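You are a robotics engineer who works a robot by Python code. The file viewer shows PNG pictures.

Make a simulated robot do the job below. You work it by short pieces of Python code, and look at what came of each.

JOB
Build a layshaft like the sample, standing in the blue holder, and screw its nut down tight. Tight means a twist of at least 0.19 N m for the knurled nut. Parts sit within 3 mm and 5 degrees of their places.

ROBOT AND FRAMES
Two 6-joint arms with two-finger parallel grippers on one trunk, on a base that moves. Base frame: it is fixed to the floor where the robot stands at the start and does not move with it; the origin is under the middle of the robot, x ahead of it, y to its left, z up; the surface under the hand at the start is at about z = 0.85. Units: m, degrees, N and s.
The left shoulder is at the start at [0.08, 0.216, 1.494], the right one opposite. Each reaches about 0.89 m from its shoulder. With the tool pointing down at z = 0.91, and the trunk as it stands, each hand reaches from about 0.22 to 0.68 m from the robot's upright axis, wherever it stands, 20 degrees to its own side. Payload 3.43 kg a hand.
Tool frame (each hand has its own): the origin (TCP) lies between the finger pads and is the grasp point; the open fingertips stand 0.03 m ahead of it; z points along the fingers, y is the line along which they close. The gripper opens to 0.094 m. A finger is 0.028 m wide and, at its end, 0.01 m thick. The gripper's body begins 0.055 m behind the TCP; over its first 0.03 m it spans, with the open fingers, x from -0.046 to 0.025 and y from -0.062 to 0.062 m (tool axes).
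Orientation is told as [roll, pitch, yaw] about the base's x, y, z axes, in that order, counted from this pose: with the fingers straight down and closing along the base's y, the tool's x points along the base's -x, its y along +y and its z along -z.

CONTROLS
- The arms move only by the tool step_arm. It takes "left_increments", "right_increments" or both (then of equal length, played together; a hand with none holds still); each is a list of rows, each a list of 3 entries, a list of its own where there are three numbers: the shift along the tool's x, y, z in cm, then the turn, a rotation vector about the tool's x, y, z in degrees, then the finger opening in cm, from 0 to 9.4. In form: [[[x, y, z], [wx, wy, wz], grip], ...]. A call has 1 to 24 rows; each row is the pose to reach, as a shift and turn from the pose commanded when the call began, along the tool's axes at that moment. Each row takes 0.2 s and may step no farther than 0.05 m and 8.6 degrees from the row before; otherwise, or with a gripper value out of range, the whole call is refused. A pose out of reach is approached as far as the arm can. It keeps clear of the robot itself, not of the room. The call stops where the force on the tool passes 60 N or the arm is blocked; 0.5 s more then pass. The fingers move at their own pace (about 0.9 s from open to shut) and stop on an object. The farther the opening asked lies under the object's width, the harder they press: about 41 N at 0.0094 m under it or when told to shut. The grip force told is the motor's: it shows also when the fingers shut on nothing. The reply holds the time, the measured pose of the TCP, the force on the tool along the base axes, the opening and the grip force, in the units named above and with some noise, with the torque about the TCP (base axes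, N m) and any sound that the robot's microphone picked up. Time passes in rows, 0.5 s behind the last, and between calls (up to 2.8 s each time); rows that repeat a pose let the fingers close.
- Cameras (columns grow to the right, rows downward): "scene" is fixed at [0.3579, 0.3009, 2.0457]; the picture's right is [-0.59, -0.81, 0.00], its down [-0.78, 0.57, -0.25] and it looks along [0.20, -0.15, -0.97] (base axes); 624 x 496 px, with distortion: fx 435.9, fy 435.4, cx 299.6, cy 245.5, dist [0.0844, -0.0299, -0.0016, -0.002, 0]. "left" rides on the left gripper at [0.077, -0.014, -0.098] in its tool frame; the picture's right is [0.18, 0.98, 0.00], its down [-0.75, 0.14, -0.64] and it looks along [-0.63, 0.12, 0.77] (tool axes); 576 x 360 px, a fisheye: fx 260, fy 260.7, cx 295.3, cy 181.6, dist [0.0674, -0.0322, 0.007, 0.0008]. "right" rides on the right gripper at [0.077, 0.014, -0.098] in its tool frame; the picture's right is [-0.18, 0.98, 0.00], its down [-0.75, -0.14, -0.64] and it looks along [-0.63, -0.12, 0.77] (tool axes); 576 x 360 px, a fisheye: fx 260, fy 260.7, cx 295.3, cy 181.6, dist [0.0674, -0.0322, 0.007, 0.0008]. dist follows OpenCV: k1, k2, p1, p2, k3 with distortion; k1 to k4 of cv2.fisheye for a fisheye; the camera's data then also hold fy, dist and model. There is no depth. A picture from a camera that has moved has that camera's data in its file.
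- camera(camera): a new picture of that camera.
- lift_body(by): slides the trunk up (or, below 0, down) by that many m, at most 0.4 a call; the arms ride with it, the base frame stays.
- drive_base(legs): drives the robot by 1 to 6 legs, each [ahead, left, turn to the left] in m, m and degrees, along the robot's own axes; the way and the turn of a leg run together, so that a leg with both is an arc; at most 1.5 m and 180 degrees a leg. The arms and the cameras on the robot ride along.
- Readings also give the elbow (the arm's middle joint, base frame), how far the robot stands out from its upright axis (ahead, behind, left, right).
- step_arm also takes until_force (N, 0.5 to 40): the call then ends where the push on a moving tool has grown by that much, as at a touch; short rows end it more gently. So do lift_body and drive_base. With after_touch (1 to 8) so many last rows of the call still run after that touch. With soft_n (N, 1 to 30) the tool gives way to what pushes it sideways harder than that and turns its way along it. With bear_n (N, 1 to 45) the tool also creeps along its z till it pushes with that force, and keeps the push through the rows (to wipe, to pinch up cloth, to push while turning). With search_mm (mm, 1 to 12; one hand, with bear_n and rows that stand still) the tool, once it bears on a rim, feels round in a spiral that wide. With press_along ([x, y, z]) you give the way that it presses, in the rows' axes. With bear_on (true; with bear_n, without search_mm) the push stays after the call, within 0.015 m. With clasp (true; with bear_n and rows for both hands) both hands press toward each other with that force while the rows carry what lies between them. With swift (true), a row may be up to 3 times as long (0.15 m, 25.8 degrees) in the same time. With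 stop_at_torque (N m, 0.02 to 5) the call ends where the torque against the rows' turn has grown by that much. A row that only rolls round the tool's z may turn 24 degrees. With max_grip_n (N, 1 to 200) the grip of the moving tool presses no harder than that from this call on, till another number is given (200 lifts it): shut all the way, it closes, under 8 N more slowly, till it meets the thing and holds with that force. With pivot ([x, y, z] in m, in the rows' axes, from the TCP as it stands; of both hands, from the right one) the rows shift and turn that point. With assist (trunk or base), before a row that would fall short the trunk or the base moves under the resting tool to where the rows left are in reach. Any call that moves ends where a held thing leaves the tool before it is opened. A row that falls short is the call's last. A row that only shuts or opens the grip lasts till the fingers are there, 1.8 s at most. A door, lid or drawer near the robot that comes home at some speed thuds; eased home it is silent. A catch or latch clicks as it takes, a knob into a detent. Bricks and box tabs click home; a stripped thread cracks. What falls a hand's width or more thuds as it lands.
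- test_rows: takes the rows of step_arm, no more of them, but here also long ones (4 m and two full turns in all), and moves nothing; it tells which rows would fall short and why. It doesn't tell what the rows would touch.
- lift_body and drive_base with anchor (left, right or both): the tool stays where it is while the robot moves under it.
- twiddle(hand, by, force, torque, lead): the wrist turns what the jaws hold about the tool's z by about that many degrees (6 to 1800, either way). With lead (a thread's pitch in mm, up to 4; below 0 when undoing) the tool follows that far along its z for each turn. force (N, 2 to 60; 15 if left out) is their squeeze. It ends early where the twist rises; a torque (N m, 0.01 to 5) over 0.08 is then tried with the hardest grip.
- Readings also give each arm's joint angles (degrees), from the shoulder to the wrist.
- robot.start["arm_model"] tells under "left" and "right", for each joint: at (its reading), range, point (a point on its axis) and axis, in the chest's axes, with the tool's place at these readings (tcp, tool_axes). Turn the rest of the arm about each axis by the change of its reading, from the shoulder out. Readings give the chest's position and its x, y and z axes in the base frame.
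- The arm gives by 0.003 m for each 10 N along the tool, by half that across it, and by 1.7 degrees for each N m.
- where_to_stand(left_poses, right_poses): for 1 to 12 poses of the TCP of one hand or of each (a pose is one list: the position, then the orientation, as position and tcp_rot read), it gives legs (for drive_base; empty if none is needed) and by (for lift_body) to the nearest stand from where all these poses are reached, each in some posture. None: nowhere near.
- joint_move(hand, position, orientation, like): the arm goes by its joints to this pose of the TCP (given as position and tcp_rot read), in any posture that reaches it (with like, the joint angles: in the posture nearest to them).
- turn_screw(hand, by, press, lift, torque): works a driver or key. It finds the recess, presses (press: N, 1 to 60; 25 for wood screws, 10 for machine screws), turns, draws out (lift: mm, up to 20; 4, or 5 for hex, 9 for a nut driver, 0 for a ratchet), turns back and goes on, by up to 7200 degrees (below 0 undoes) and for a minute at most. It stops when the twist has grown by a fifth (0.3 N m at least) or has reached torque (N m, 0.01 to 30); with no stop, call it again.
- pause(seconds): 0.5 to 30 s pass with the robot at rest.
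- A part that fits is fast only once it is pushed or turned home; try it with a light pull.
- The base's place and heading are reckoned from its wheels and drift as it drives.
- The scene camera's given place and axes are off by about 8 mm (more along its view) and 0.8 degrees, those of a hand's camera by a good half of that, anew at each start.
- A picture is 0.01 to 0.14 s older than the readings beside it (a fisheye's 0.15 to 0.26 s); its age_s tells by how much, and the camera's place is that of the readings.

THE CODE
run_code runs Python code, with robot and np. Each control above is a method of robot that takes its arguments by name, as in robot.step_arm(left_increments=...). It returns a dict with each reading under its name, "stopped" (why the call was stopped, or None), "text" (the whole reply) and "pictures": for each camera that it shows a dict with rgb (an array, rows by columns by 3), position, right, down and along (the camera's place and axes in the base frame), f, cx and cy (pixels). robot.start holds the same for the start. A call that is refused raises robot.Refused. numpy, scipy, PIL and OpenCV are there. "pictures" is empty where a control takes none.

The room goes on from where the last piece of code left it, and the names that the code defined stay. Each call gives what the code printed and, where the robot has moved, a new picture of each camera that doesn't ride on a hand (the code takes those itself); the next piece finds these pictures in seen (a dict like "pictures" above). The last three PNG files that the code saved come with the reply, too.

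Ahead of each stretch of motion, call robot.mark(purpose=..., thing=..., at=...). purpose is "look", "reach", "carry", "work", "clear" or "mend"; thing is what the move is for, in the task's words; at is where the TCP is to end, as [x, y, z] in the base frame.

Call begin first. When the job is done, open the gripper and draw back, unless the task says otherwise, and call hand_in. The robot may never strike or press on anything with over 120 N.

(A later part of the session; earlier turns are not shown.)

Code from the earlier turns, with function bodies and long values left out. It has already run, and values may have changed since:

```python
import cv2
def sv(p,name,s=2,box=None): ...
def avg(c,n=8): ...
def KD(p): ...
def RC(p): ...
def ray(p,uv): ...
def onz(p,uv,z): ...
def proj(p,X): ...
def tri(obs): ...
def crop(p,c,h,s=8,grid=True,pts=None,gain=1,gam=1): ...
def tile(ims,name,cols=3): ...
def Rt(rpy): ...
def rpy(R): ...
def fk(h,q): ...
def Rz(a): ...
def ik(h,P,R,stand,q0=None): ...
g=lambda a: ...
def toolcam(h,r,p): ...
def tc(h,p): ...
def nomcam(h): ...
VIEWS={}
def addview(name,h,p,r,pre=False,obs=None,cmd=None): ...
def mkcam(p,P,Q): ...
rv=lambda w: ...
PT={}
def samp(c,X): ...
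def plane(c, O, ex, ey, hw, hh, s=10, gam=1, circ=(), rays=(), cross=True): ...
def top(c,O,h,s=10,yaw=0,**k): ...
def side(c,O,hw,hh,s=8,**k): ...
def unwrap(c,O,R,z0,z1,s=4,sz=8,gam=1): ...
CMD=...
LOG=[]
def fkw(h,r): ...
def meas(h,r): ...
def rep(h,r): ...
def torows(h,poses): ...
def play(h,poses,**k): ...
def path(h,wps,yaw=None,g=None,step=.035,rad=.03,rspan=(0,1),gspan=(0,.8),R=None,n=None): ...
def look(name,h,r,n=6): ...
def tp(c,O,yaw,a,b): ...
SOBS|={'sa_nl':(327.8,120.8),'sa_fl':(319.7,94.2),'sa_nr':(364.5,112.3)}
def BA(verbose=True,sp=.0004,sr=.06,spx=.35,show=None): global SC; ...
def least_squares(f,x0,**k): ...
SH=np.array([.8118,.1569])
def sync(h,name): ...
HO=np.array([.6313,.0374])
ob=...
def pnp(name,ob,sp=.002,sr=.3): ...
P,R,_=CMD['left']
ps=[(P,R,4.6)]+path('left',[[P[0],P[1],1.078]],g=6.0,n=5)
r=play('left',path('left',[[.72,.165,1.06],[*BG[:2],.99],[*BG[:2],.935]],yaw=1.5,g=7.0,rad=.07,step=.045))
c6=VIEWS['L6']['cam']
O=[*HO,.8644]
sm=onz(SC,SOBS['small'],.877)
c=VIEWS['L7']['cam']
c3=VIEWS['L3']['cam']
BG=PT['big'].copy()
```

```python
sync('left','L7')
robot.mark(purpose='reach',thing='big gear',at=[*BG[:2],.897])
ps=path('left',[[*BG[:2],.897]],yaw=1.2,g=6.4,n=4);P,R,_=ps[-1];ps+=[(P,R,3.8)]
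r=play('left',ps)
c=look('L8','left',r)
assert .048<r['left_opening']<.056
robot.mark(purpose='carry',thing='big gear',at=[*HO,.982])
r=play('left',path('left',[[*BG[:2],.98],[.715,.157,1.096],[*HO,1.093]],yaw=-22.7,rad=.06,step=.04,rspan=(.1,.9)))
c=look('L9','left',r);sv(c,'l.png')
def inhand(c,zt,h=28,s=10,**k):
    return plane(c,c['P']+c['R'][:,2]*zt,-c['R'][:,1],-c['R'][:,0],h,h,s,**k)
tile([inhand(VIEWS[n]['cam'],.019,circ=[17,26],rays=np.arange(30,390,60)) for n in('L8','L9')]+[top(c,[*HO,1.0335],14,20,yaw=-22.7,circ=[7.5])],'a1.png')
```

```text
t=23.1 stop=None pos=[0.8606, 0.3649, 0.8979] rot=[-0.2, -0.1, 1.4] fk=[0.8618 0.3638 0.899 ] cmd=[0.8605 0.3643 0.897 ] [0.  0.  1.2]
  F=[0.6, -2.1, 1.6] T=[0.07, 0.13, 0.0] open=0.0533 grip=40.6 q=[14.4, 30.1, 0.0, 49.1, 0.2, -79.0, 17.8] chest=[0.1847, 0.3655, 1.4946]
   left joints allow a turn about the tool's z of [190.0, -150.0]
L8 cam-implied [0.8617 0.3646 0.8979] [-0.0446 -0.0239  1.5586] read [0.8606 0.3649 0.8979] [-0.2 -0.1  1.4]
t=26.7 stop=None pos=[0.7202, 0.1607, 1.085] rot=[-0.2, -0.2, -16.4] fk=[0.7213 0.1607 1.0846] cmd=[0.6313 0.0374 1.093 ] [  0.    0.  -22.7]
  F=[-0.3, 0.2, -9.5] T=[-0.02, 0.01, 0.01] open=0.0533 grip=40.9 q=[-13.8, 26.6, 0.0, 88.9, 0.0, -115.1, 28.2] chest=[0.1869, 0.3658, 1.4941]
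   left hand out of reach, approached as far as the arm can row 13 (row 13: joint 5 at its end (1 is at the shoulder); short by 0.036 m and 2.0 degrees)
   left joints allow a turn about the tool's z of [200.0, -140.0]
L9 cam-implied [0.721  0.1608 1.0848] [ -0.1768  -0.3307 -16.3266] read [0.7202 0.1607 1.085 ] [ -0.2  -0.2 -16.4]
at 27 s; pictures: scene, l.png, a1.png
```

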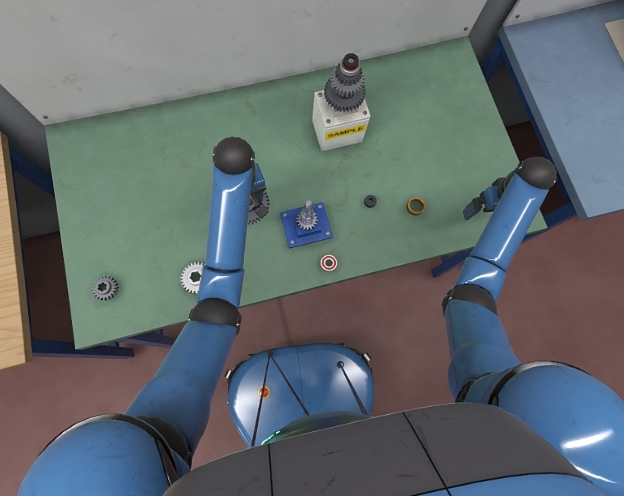

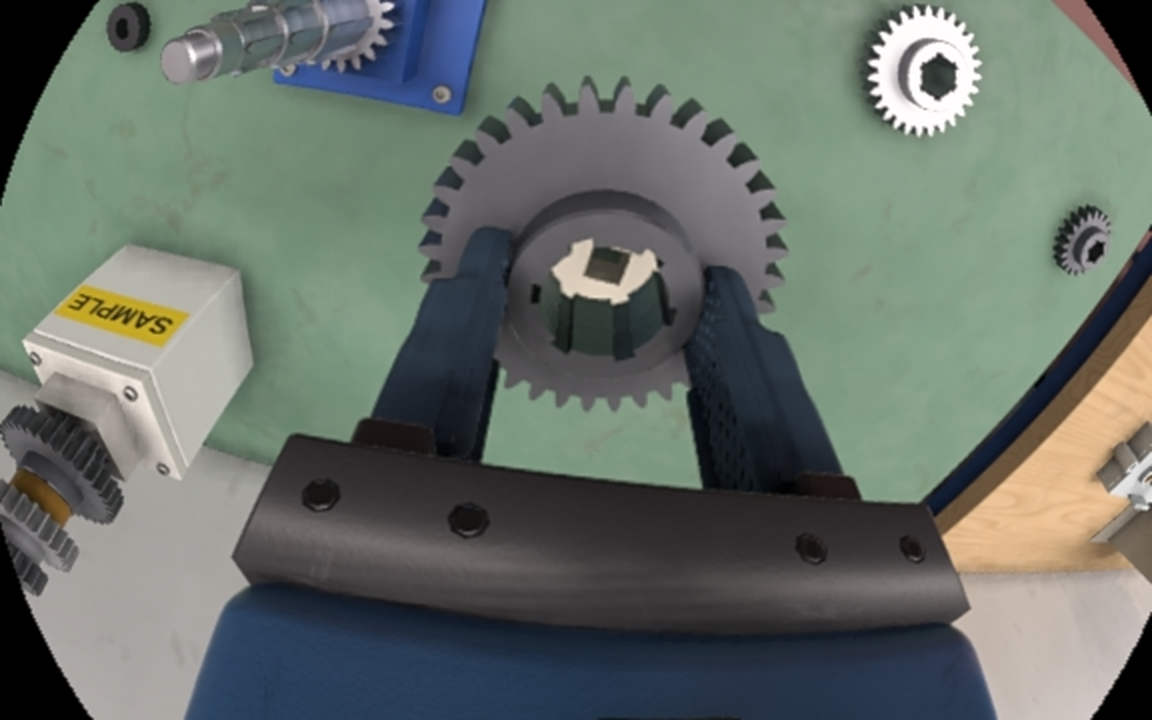

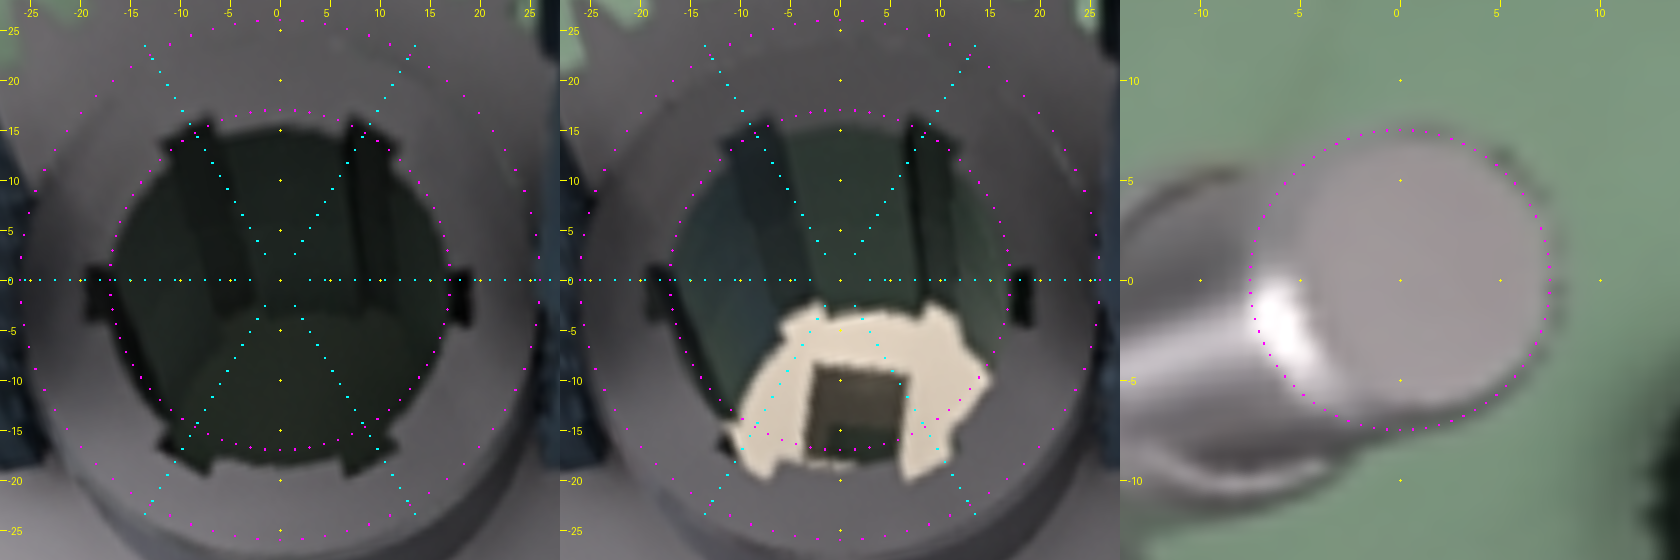

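```python
print(robot.test_rows(left_increments=[[[0,0,0],[0,0,0],3.8]])['text'])
for dz in(-.3,-.6,-1,-2): print(dz,robot.test_rows(left_increments=[[[0,0,dz],[0,0,0],3.8]])['text'])
sync('left','L9')
ST=(.1847,.366,-30.72,1.4945)
def chk(h,ps):
    q=None;o=[]
    for P,R,_ in ps: q,e=ik(h,P,R,ST,q);o.append((int(q[3]),int(q[5]),int(q[6])))
    print('elbow,wrist,roll',o);t=robot.test_rows(**{h+'_increments':torows(h,ps)});print(t['text']);return t
ps=path('left',[[.69,.105,1.093],[*HO,1.091]],yaw=-22.7,step=.03)
t=chk('left',ps);print({k:v for k,v in t.items() if k!='text'})
SA=(PT['sa_nr']+PT['sa_fl'])/2;print(SA)
tile([side(VIEWS[n]['cam'],[*SA[:2],1.09],60,85,5,gam=.7) for n in('L9','R2','L4')],'a1.png')
```

```text
every row is in reach
-0.3 every row is in reach
-0.6 left hand would fall short: row 1 (row 1: joint 5 at its end (1 is at the shoulder); short by 0.006 m and 0.0 degrees; no clear posture reaches the last pose from here; it does with the base 0.0 m ahead and 0.1 to the left; it does with the tool turned by [-14.0, 4.0, 0.0] degrees about the base axes; with assist the robot looks for a place from which the rows are in reach)
-1 left hand would fall short: row 1 (row 1: joint 5 at its end (1 is at the shoulder); short by 0.01 m and 0.0 degrees; no clear posture reaches the last pose from here; it does with the base 0.0 m ahead and 0.1 to the left; it does with the tool turned by [-14.0, 4.0, 0.0] degrees about the base axes; with assist the robot looks for a place from which the rows are in reach)
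-2 left hand would fall short: row 1 (row 1: joint 5 at its end (1 is at the shoulder); short by 0.02 m and 0.0 degrees; no clear posture reaches the last pose from here; it does with the base 0.0 m ahead and 0.1 to the left; it does with the tool turned by [-14.0, 4.0, 0.0] degrees about the base axes; with assist the robot looks for a place from which the rows are in reach)
elbow,wrist,roll [(88, -115, 29), (87, -115, 30), (85, -114, 31), (83, -114, 33), (81, -113, 35), (79, -112, 36), (78, -111, 37), (77, -111, 38)]
every row is in reach
{'stopped': None, 'every row is in reach': '', 'pictures': {}}
[ 0.8146 -0.2232  0.9929]
at 27 s; pictures: scene, a1.png
```

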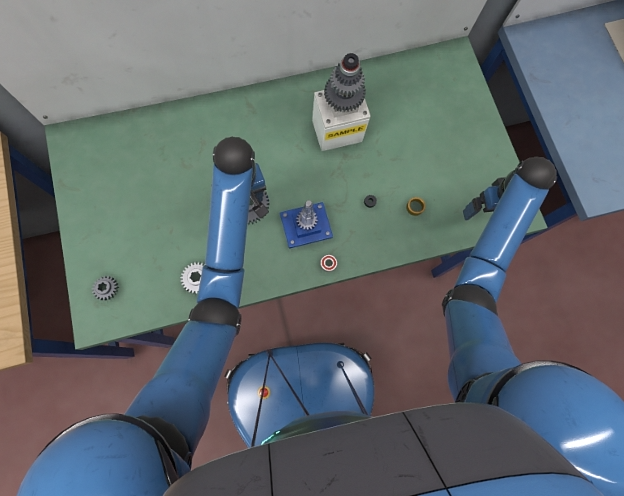

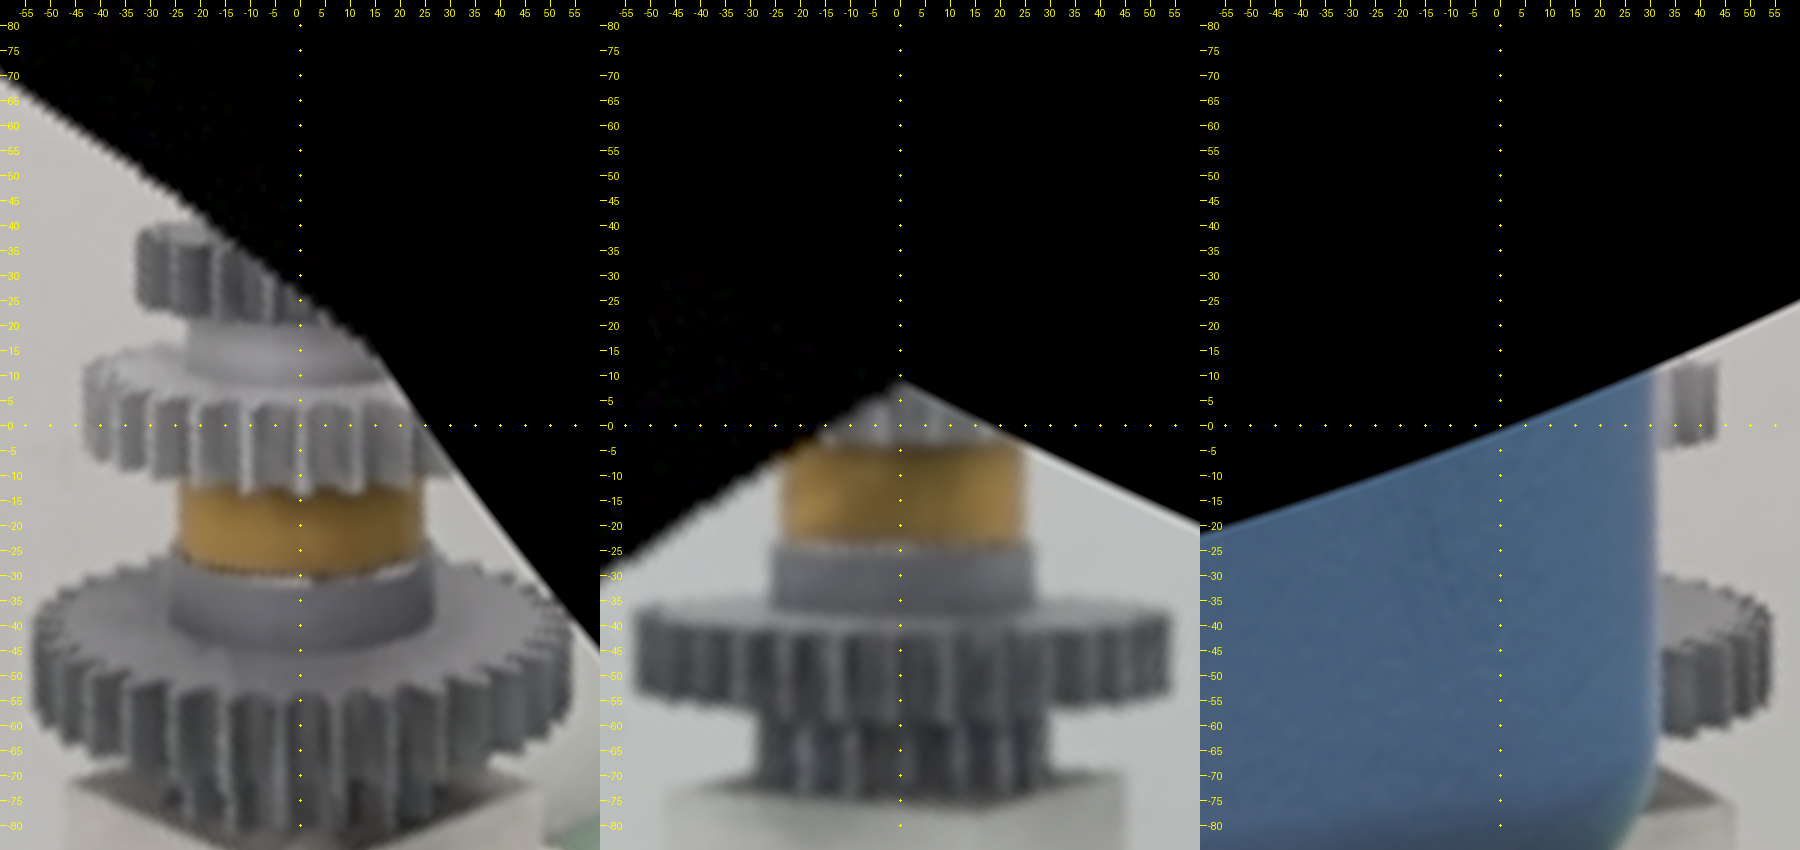

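```python
VIEWS['L9']['obs']={'htop':tp(c,[*HO,1.0335],-22.7,.9,.3)}
U=Rz(-22.7)@[1,0,0];Vv=Rz(-22.7)@[0,1,0]
T=np.r_[HO,0]+U*.0009
robot.mark(purpose='carry',thing='big gear',at=[*T[:2],.982])
ps=path('left',[[.69,.105,1.093],[*T[:2],1.093]],yaw=-22.7,step=.03)
r=play('left',ps)
c=look('L10','left',r);sv(c,'l.png')
tile([inhand(c,.020,circ=[17,26],rays=np.arange(30,390,60)),inhand(c,.050,circ=[17]),top(c,[*HO,1.0335],14,20,yaw=-22.7,circ=[7]),top(c,[*HO,.8644],70,4,yaw=-22.7)],'a1.png',2)
```

```text
t=29.2 stop=None pos=[0.6316, 0.0372, 1.0941] rot=[0.4, 0.1, -22.8] fk=[0.6331 0.0369 1.0945] cmd=[0.6321 0.0371 1.093 ] [  0.    0.  -22.7]
  F=[0.8, 0.8, -10.2] T=[0.0, -0.06, 0.01] open=0.0533 grip=41.6 q=[-29.9, 34.6, 0.0, 77.1, -0.3, -111.9, 37.8] chest=[0.1867, 0.3656, 1.4941]
   left joints allow a turn about the tool's z of [210.0, -130.0]
L10 cam-implied [0.631  0.0375 1.0932] [  0.3565   0.18   -22.7859] read [0.6316 0.0372 1.0941] [  0.4   0.1 -22.8]
at 29 s; pictures: scene, l.png, a1.png
```

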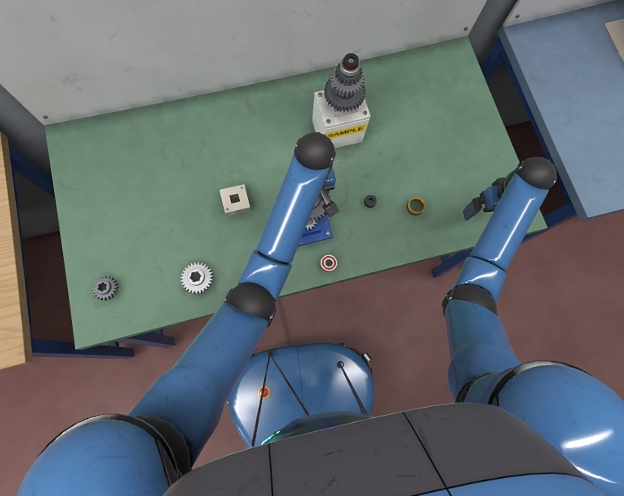

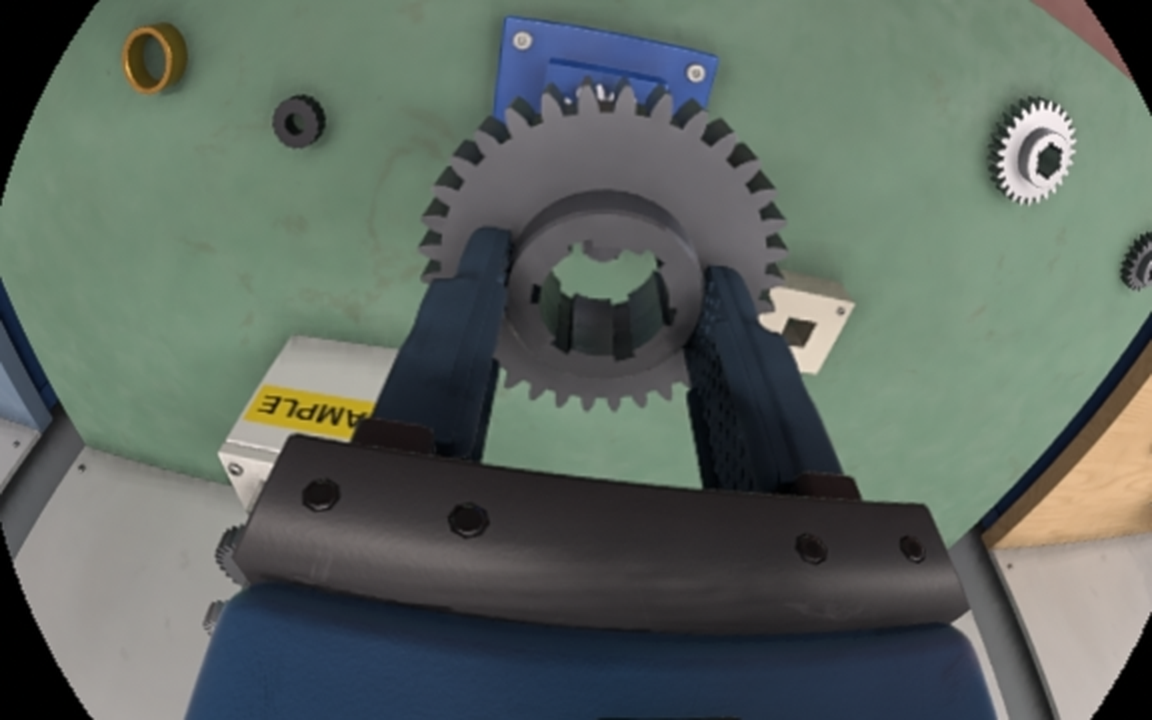

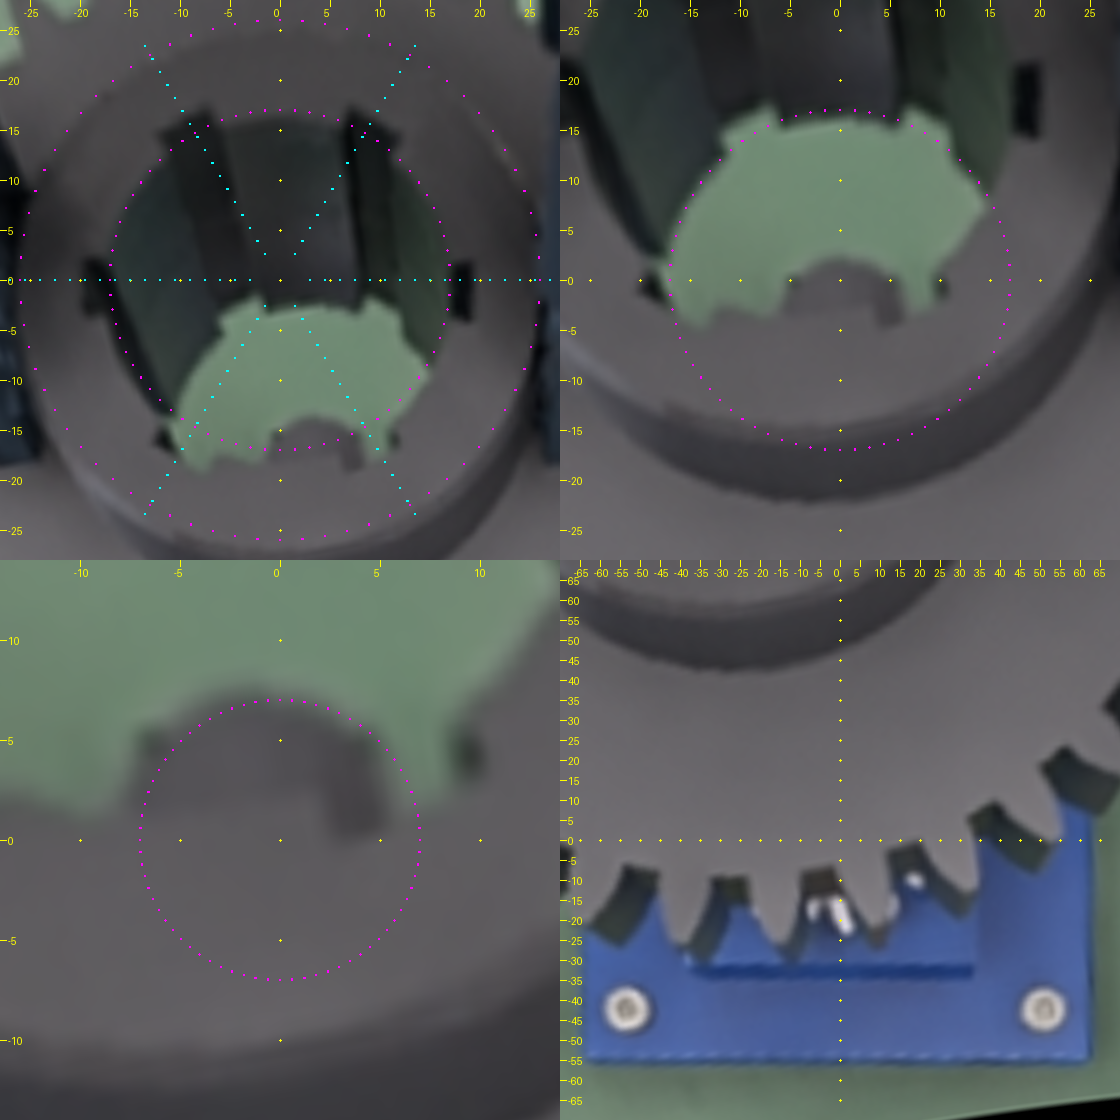

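```python
def match(c,name,ref,h=7,s=6,m=5):
    a=np.array(top(VIEWS[ref]['cam'],PT[name],h+8,s,cross=False))[8*s:-8*s,8*s:-8*s]
    b=np.array(top(c,PT[name],h+m+8,s,cross=False))[8*s:-8*s,8*s:-8*s]
    res=cv2.matchTemplate(b,a,cv2.TM_CCOEFF_NORMED);_,sc,_,(x,y)=cv2.minMaxLoc(res)
    return tp(c,PT[name],0,x/s-m,m-y/s),sc
def auto(name,ref,keys,thr=.85):
    c=VIEWS[name]['cam'];ob={}
    for k in keys:
        uv=proj(c,PT[k])
        if not(5<uv[0]<571 and 5<uv[1]<355):continue
        u,sc=match(c,k,ref,{'ring':26,'nut':18,'mid':20,'big':22}.get(k,7))
        if sc>thr:ob[k]=u
    print('matched',list(ob));return ob
ob=auto('L10','L6',['s_near_l','s_near_r','ring','nut','mid']);VIEWS['L10']['obs']=ob
c=pnp('L10',ob,.001,.1);sync('left','L10')
r=play('left',path('left',[[*T[:2],1.07],[*T[:2],1.012]],yaw=-22.5,step=.02,rspan=(0,.3)))
c=look('L11','left',r);sv(c,'l.png')
tile([top(c,[*HO,c['P'][2]-.02],28,10,yaw=-22.7,circ=[17,26],rays=np.arange(30,390,60),gam=.7),top(c,[*HO,1.0335],14,20,yaw=-22.7,circ=[7],gam=.7),top(c,[*HO,.8644],70,4,yaw=-22.7)],'a1.png',3)
```

```text
matched ['s_near_l', 's_near_r', 'ring', 'nut', 'mid']
pnp [0.6311 0.0363 1.0938] [  0.3647   0.1349 -22.7466] 0.0651222834952337
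t=30.9 stop=None pos=[0.6321, 0.0371, 1.0116] rot=[-0.2, -0.2, -22.8] fk=[0.6338 0.0379 1.0115] cmd=[0.6321 0.0371 1.012 ] [  0.    0.  -22.5]
  F=[-0.4, -0.3, -10.3] T=[0.01, -0.05, -0.01] open=0.0533 grip=41.4 q=[-29.7, 31.9, 0.0, 66.7, 0.0, -98.2, 37.7] chest=[0.187, 0.3657, 1.4941]
   left joints allow a turn about the tool's z of [210.0, -130.0]
L11 cam-implied [0.6326 0.038  1.0117] [ -0.2355  -0.2756 -22.6693] read [0.6321 0.0371 1.0116] [ -0.2  -0.2 -22.8]
at 31 s; pictures: scene, l.png, a1.png
```

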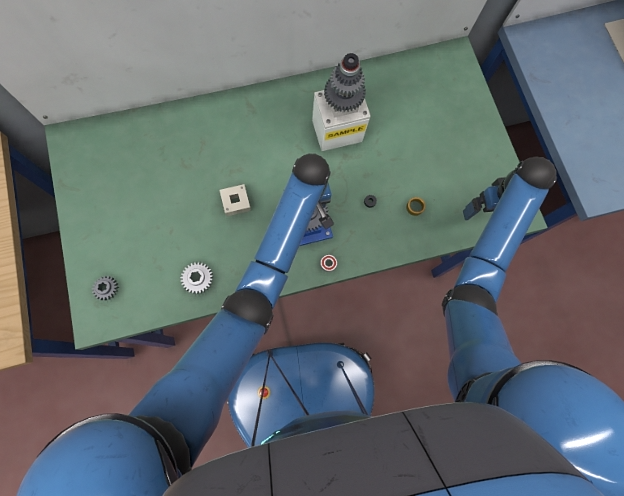

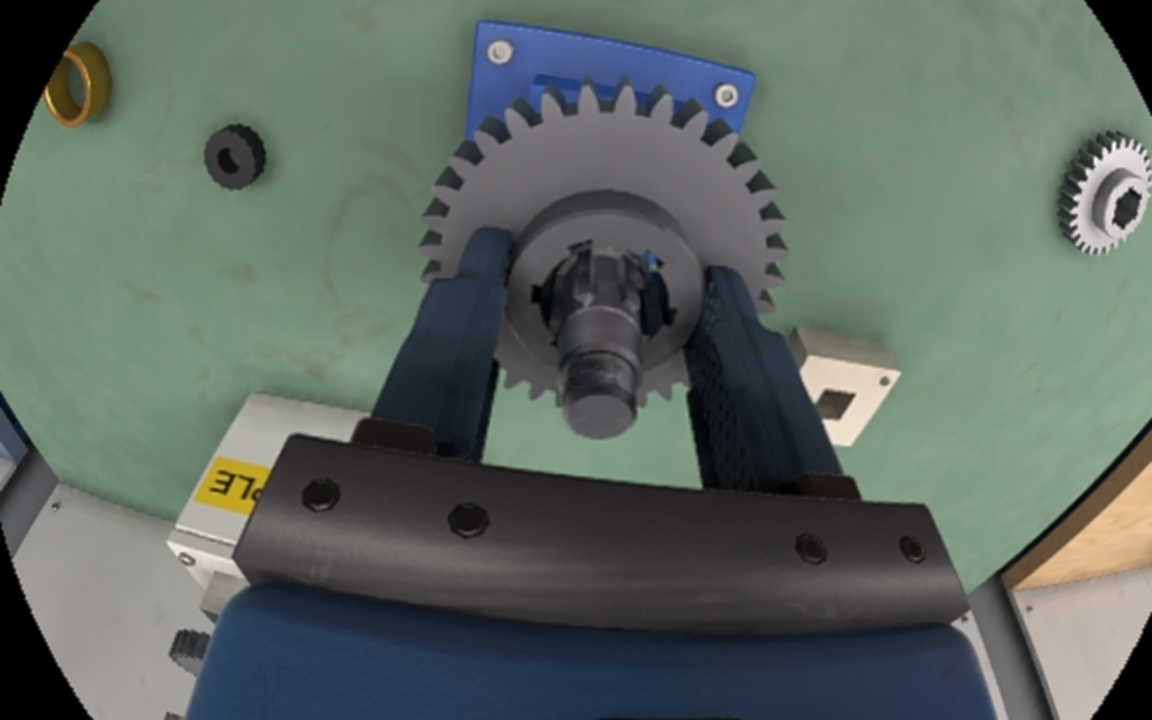

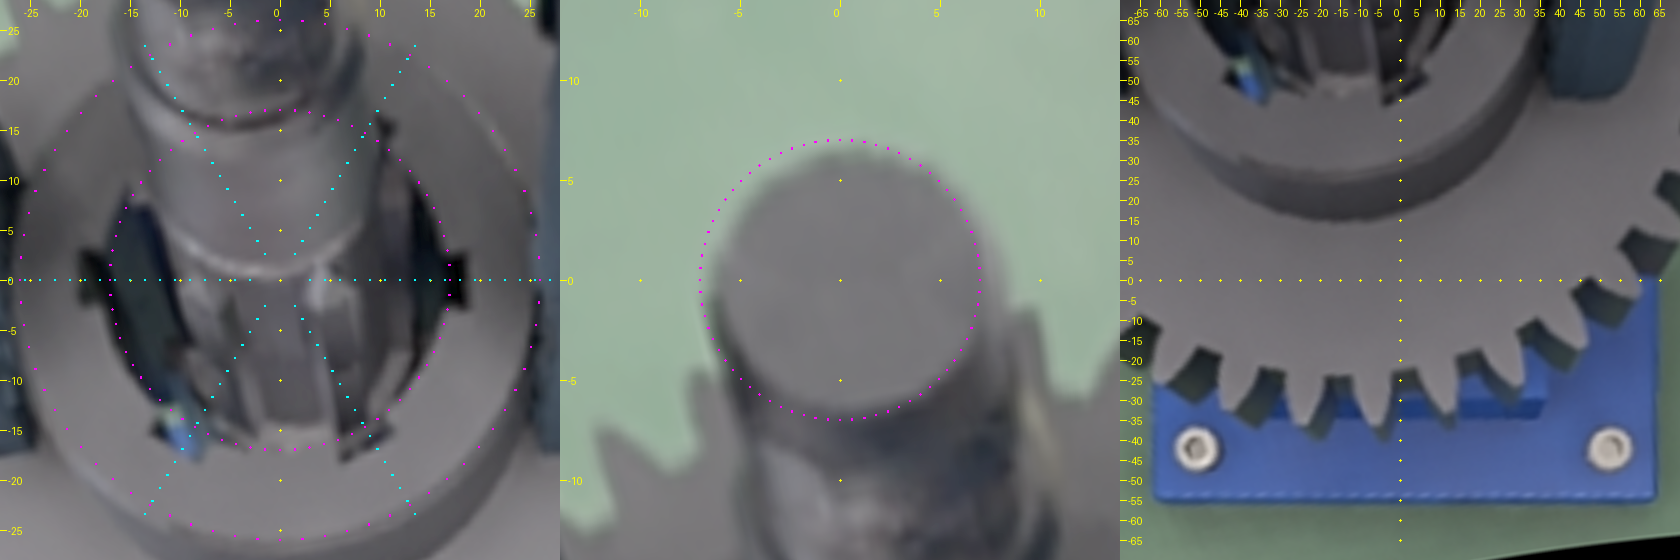

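```python
ob=auto('L11','L4',['s_near_l','s_near_r','nut','mid']);VIEWS['L11']['obs']=ob|{'htop':tp(c,[*HO,1.0335],-22.7,.6,-.1)}
PT['htop']=np.r_[HO,1.0335]
c=pnp('L11',VIEWS['L11']['obs'],.001,.1);sync('left','L11')
robot.mark(purpose='work',thing='big gear',at=[*T[:2],.982])
r=play('left',path('left',[[*T[:2],1.009],[*T[:2],.982]],yaw=-22.6,n=8,rspan=(0,.15)),until_force=9)
c=look('L12','left',r);sv(c,'l.png')
```

```text
matched ['s_near_l', 's_near_r', 'nut', 'mid']
pnp [0.6316 0.0383 1.0131] [ -0.114   -0.4757 -22.7358] 0.31901909256523586
t=33.0 stop=None pos=[0.6339, 0.0368, 0.9807] rot=[-0.1, 0.3, -22.4] fk=[0.6345 0.037  0.9813] cmd=[0.6321 0.0371 0.982 ] [  0.    0.  -22.6]
  F=[0.5, -0.7, -10.8] T=[0.01, -0.06, -0.01] open=0.0533 grip=41.0 q=[-29.6, 32.6, 0.0, 60.1, 0.2, -92.8, 38.0] chest=[0.1869, 0.3657, 1.4941]
   left joints allow a turn about the tool's z of [210.0, -130.0]
L12 cam-implied [0.6324 0.0373 0.9817] [ -0.0315   0.2609 -22.4411] read [0.6339 0.0368 0.9807] [ -0.1   0.3 -22.4]
at 33 s; pictures: scene, l.png
```

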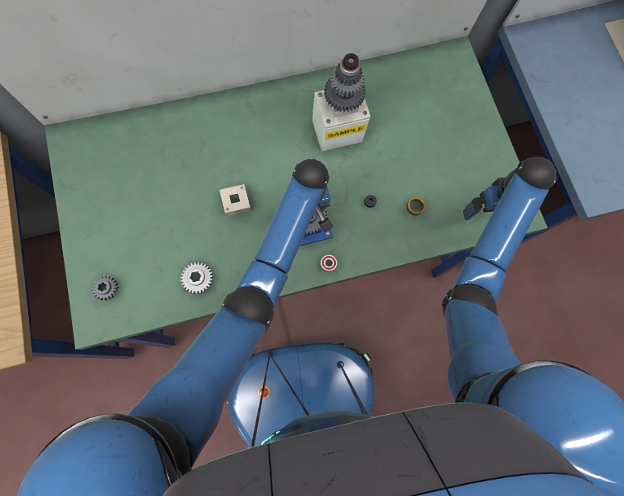

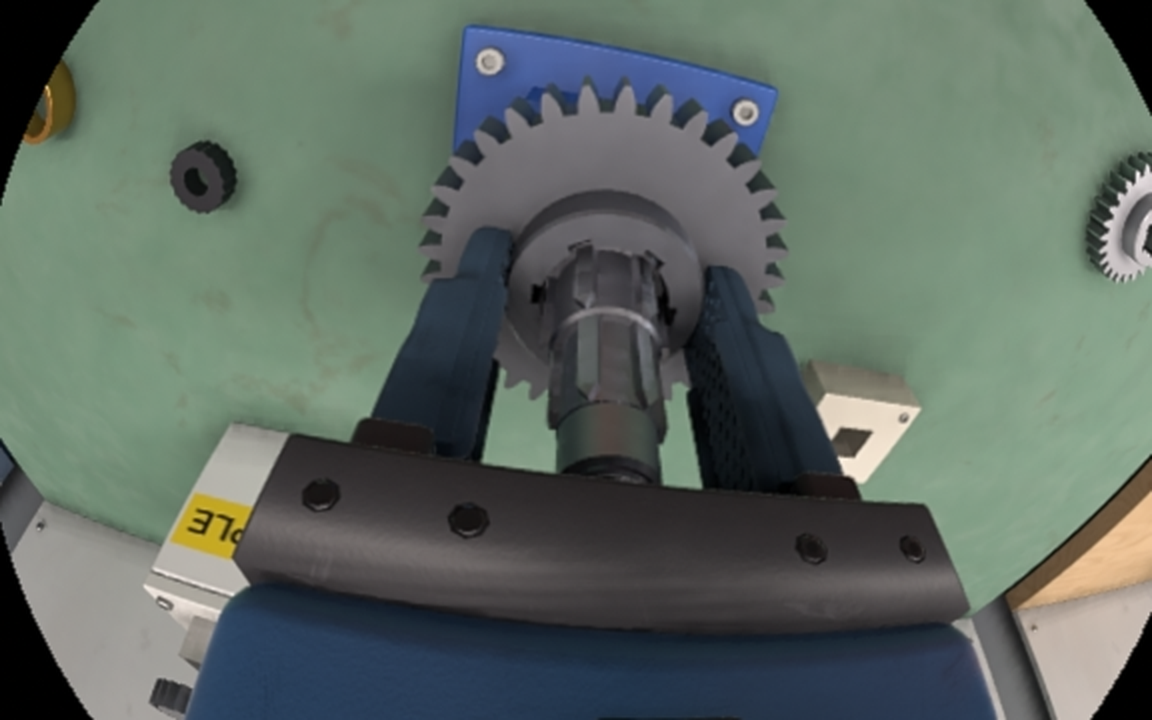

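```python
P,R,_=CMD['left']
robot.mark(purpose='clear',thing='big gear',at=[*HO,1.075])
CMD['left'][2]=6.0
ps=[(P,R,4.9),(P,R,5.3),(P,R,6.0)]+path('left',[[P[0],P[1],1.076]],g=6.4,n=5)
r=play('left',ps);print([l for l in r['text'].split('\n') if not l.startswith(('left_','right_'))])
c=look('L13','left',r);sv(c,'l.png')
ob=auto('L13','L6',['s_near_l','s_near_r','ring','nut','mid']);VIEWS['L13']['obs']=ob
c=pnp('L13',ob,.001,.1)
tile([top(c,[*HO,.9245],58,5,yaw=-22.7,circ=[26,54]),top(c,[*HO,.9365],29,10,yaw=-22.7,circ=[26]),top(c,[*HO,1.0335],14,20,yaw=-22.7,circ=[7])],'a1.png',3)
```

```text
t=36.4 stop=None pos=[0.6353, 0.0365, 1.0742] rot=[-0.3, 0.1, -22.4] fk=[0.6341 0.0366 1.075 ] cmd=[0.6321 0.0371 1.076 ] [  0.    0.  -22.6]
  F=[-0.5, 0.0, 0.3] T=[-0.02, 0.02, 0.0] open=0.0642 grip=0.1 q=[-29.5, 34.0, 0.0, 74.4, 0.2, -108.3, 37.9] chest=[0.1844, 0.3666, 1.4945]
   left joints allow a turn about the tool's z of [210.0, -130.0]
['clock: 36.4', "left joints allow a turn about the tool's z of: [210.0, -130.0]", 'trunk travel left (down, up): [-0.826, 0.014]', 'robot x, y, heading: [0.1846, 0.3664, -31.0]', 'stands out: [0.608, 0.36, 0.369, 0.579]', 'chest position: [0.1844, 0.3666, 1.4945]', 'chest axes: [[0.8597, -0.5109, -0.0003], [0.5109, 0.8597, 0.0002], [0.0002, -0.0003, 1.0]]']
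L13 cam-implied [0.6337 0.0371 1.0747] [ -0.296    0.1524 -22.4015] read [0.6353 0.0365 1.0742] [ -0.3   0.1 -22.4]
matched ['s_near_l', 's_near_r', 'ring', 'nut', 'mid']
pnp [0.6345 0.0369 1.0744] [ -0.2138   0.1338 -22.3893] 0.06909638844996126
at 36 s; pictures: scene, l.png, a1.png
```

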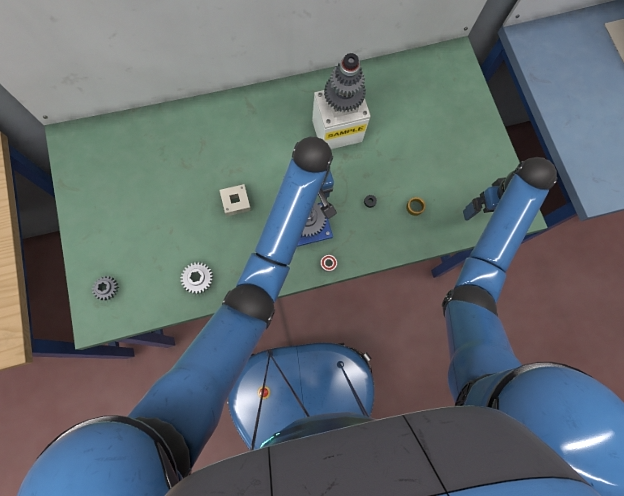

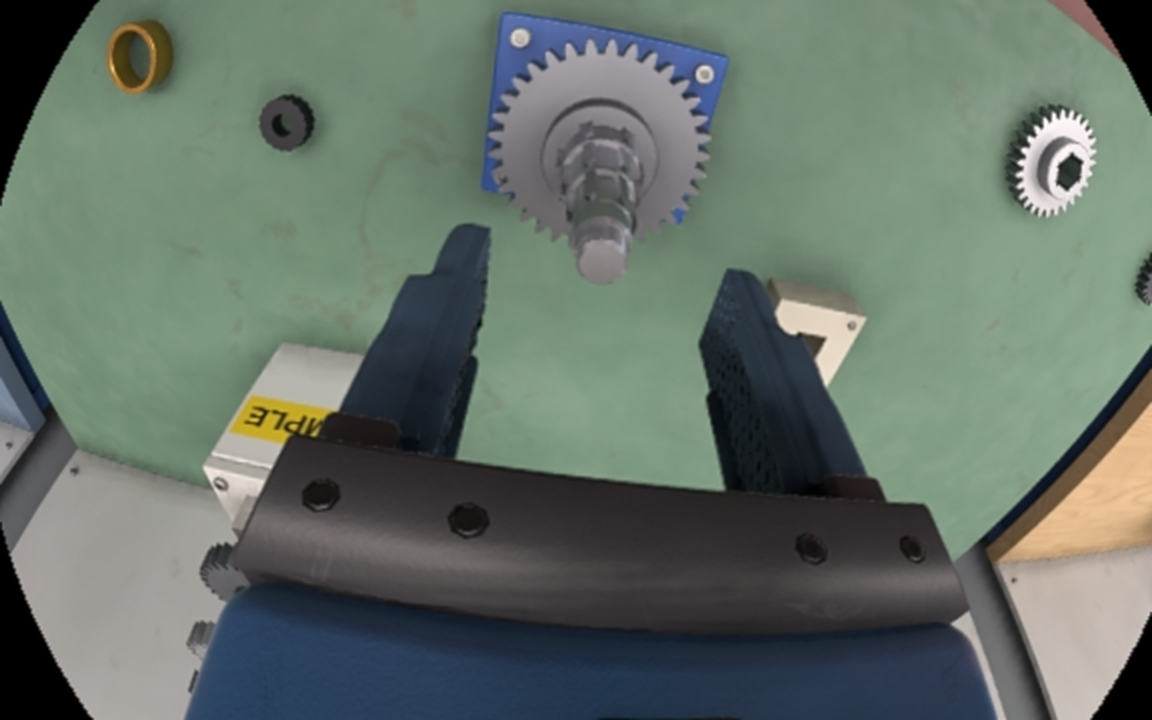

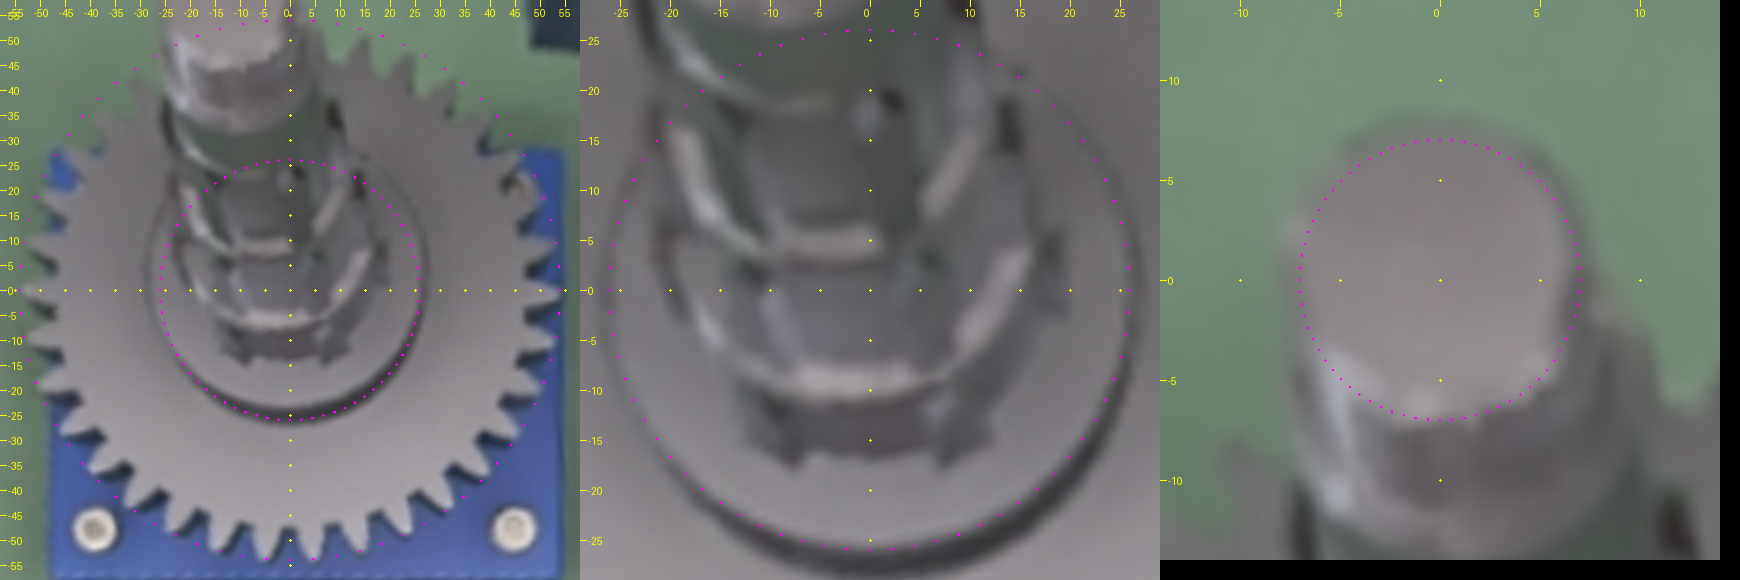

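```python
sync('left','L13')
MG=PT['mid'].copy();RG=PT['ring'].copy()
def play2(pl,pr,**k):
    r=robot.step_arm(left_increments=torows('left',pl),right_increments=torows('right',pr),**k);LOG.append(('both',r))
    for h,p in(('left',pl),('right',pr)):CMD[h]=[np.array(p[-1][0]),p[-1][1],p[-1][2]];rep(h,r)
    return r
def ok(h,ps):
    t=chk(h,ps);assert 'every row is in reach' in t['text'];return ps
pl=ok('left',path('left',[[.668,.11,1.073],[*MG[:2],.965],[*MG[:2],.93]],yaw=-24.7,g=6.2,n=15,rad=.035))
pr=ok('right',path('right',[[*RG[:2],.96],[*RG[:2],.922]],yaw=-22.7,g=6.6,n=15))
robot.mark(purpose='reach',thing='brass spacer',at=[*RG[:2],.889])
r=play2(pl,pr)
cl=look('L14','left',r);c=look('R3','right',r);sv(c,'r.png');sv(cl,'l.png')
tile([top(c,[*RG[:2],.869],29,10,circ=[20,24.5]),top(cl,[*MG[:2],.877],29,10,circ=[14,22.5],rays=np.arange(5.2,360,60))],'a1.png',3)
```

```text
elbow,wrist,roll [(75, -109, 37), (78, -110, 36), (81, -111, 34), (85, -112, 31), (89, -113, 28), (93, -113, 25), (97, -112, 21), (100, -111, 17), (102, -109, 13), (103, -108, 9), (103, -106, 4), (103, -104, 0), (101, -101, -1), (98, -98, -2), (97, -97, -2)]
every row is in reach
elbow,wrist,roll [(74, -100, -36), (74, -100, -35), (74, -99, -34), (73, -99, -33), (73, -98, -32), (72, -97, -31), (71, -97, -30), (70, -96, -29), (69, -95, -27), (67, -93, -26), (65, -92, -25), (62, -89, -25), (59, -87, -26), (57, -85, -26), (57, -85, -26)]
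every row is in reach
t=39.9 stop=None pos=[0.689, 0.3714, 0.9302] rot=[0.0, 0.3, -24.4] fk=[0.6882 0.3719 0.9304] cmd=[0.6898 0.3717 0.93  ] [  0.    0.  -24.7]
  F=[-0.5, -0.1, 0.3] T=[0.0, 0.02, 0.0] open=0.0612 grip=0.2 q=[7.4, -0.2, 0.0, 97.4, -0.1, -97.6, -1.1] chest=[0.1842, 0.367, 1.4945]
   left joints allow a turn about the tool's z of [170.0, -170.0]
   right joints allow a turn about the tool's z of [190.0, -140.0]
t=39.9 stop=None pos=[0.4823, -0.2501, 0.9207] rot=[-0.1, 0.0, -22.8] fk=[ 0.4809 -0.2504  0.9223] cmd=[ 0.4822 -0.2491  0.922 ] [  0.    0.  -22.7]
  F=[-0.2, 0.2, -0.4] T=[0.0, -0.01, 0.02] open=0.0649 grip=0.0 q=[18.4, 28.2, 0.0, 56.6, -0.1, -84.7, -26.2] chest=[0.1842, 0.367, 1.4945]
   left joints allow a turn about the tool's z of [170.0, -170.0]
   right joints allow a turn about the tool's z of [190.0, -140.0]
L14 cam-implied [0.6884 0.3726 0.9309] [  0.0511   0.3333 -24.3063] read [0.689  0.3714 0.9302] [  0.    0.3 -24.4]
R3 cam-implied [ 0.482  -0.2484  0.9215] [ -0.0208  -0.0631 -22.9006] read [ 0.4823 -0.2501  0.9207] [ -0.1   0.  -22.8]
at 40 s; pictures: scene, r.png, l.png, a1.png
```

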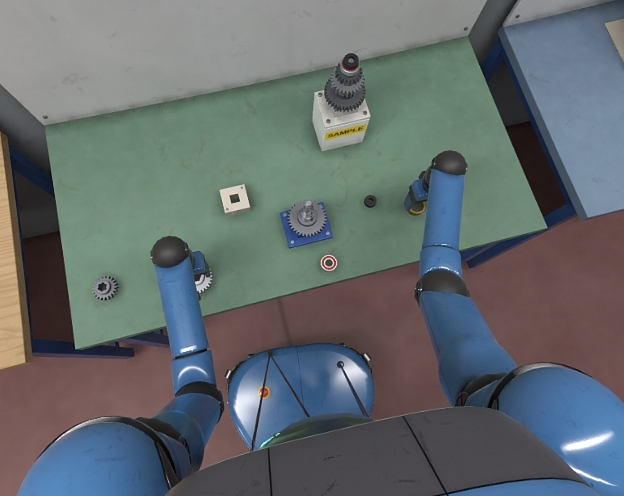

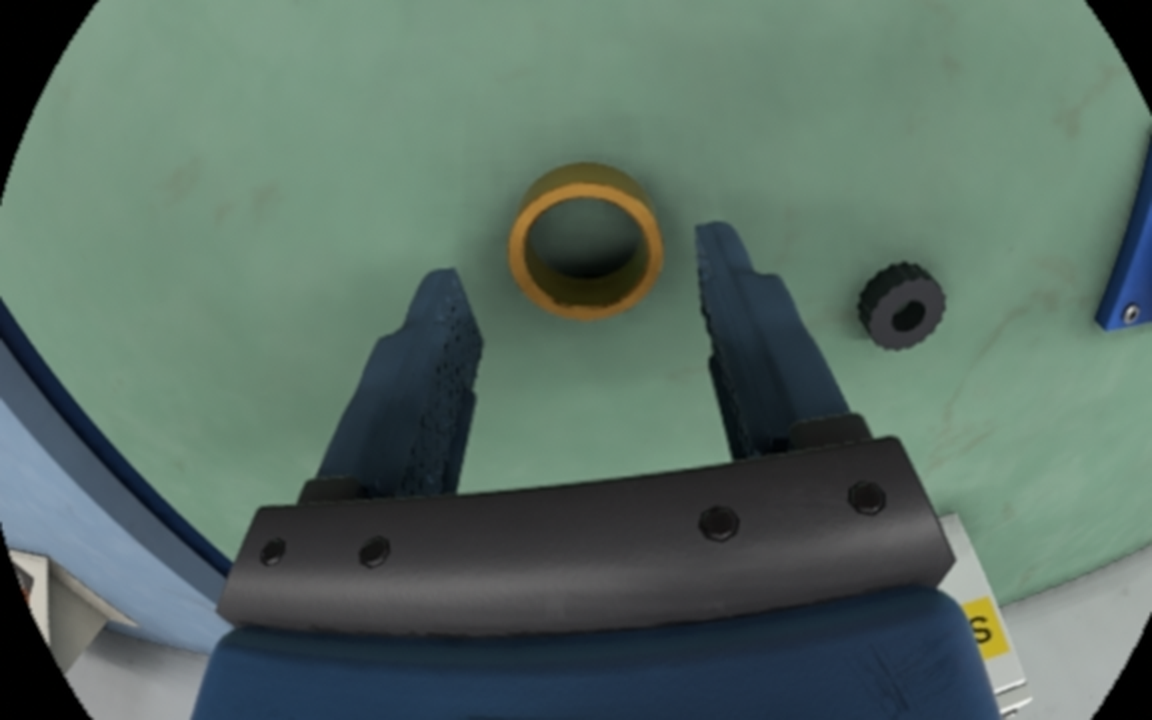

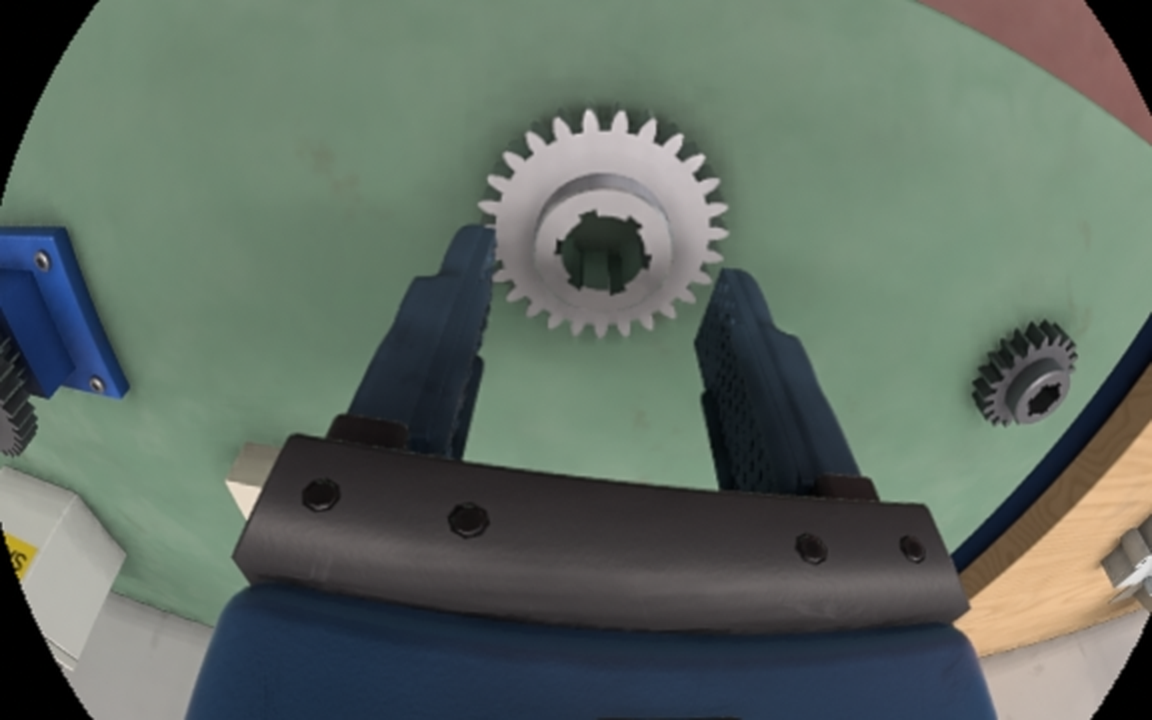

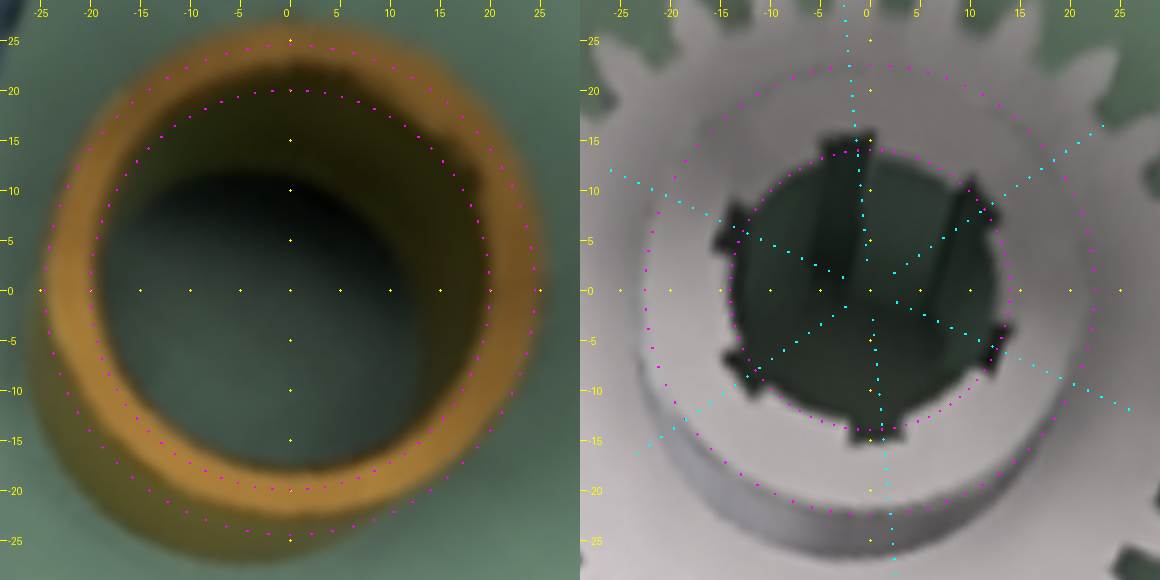

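```python
VIEWS['R3']['obs']=auto('R3','R2',['nut'],.8)|{'ring':tp(c,[*RG[:2],.869],0,.8,2.1)}
VIEWS['L14']['obs']={'mid':tp(cl,[*MG[:2],.877],0,-.7,.1)}
tile([top(c,PT['nut'],20,12,gam=.6),top(c,PT['s_far_r'],12,20),top(cl,PT['s_near_l'],12,20),top(cl,PT['s_far_l'],12,20),top(cl,PT['small'],20,12,gam=.6),top(VIEWS['L9']['cam'],PT['mid'],24,10)],'a1.png',3)
print(onz(c,VIEWS['R3']['obs']['nut'],PT['nut'][2])-PT['nut'])
```

```text
matched ['nut']
[0.0015 0.0005 0.    ]
at 40 s; pictures: a1.png
```

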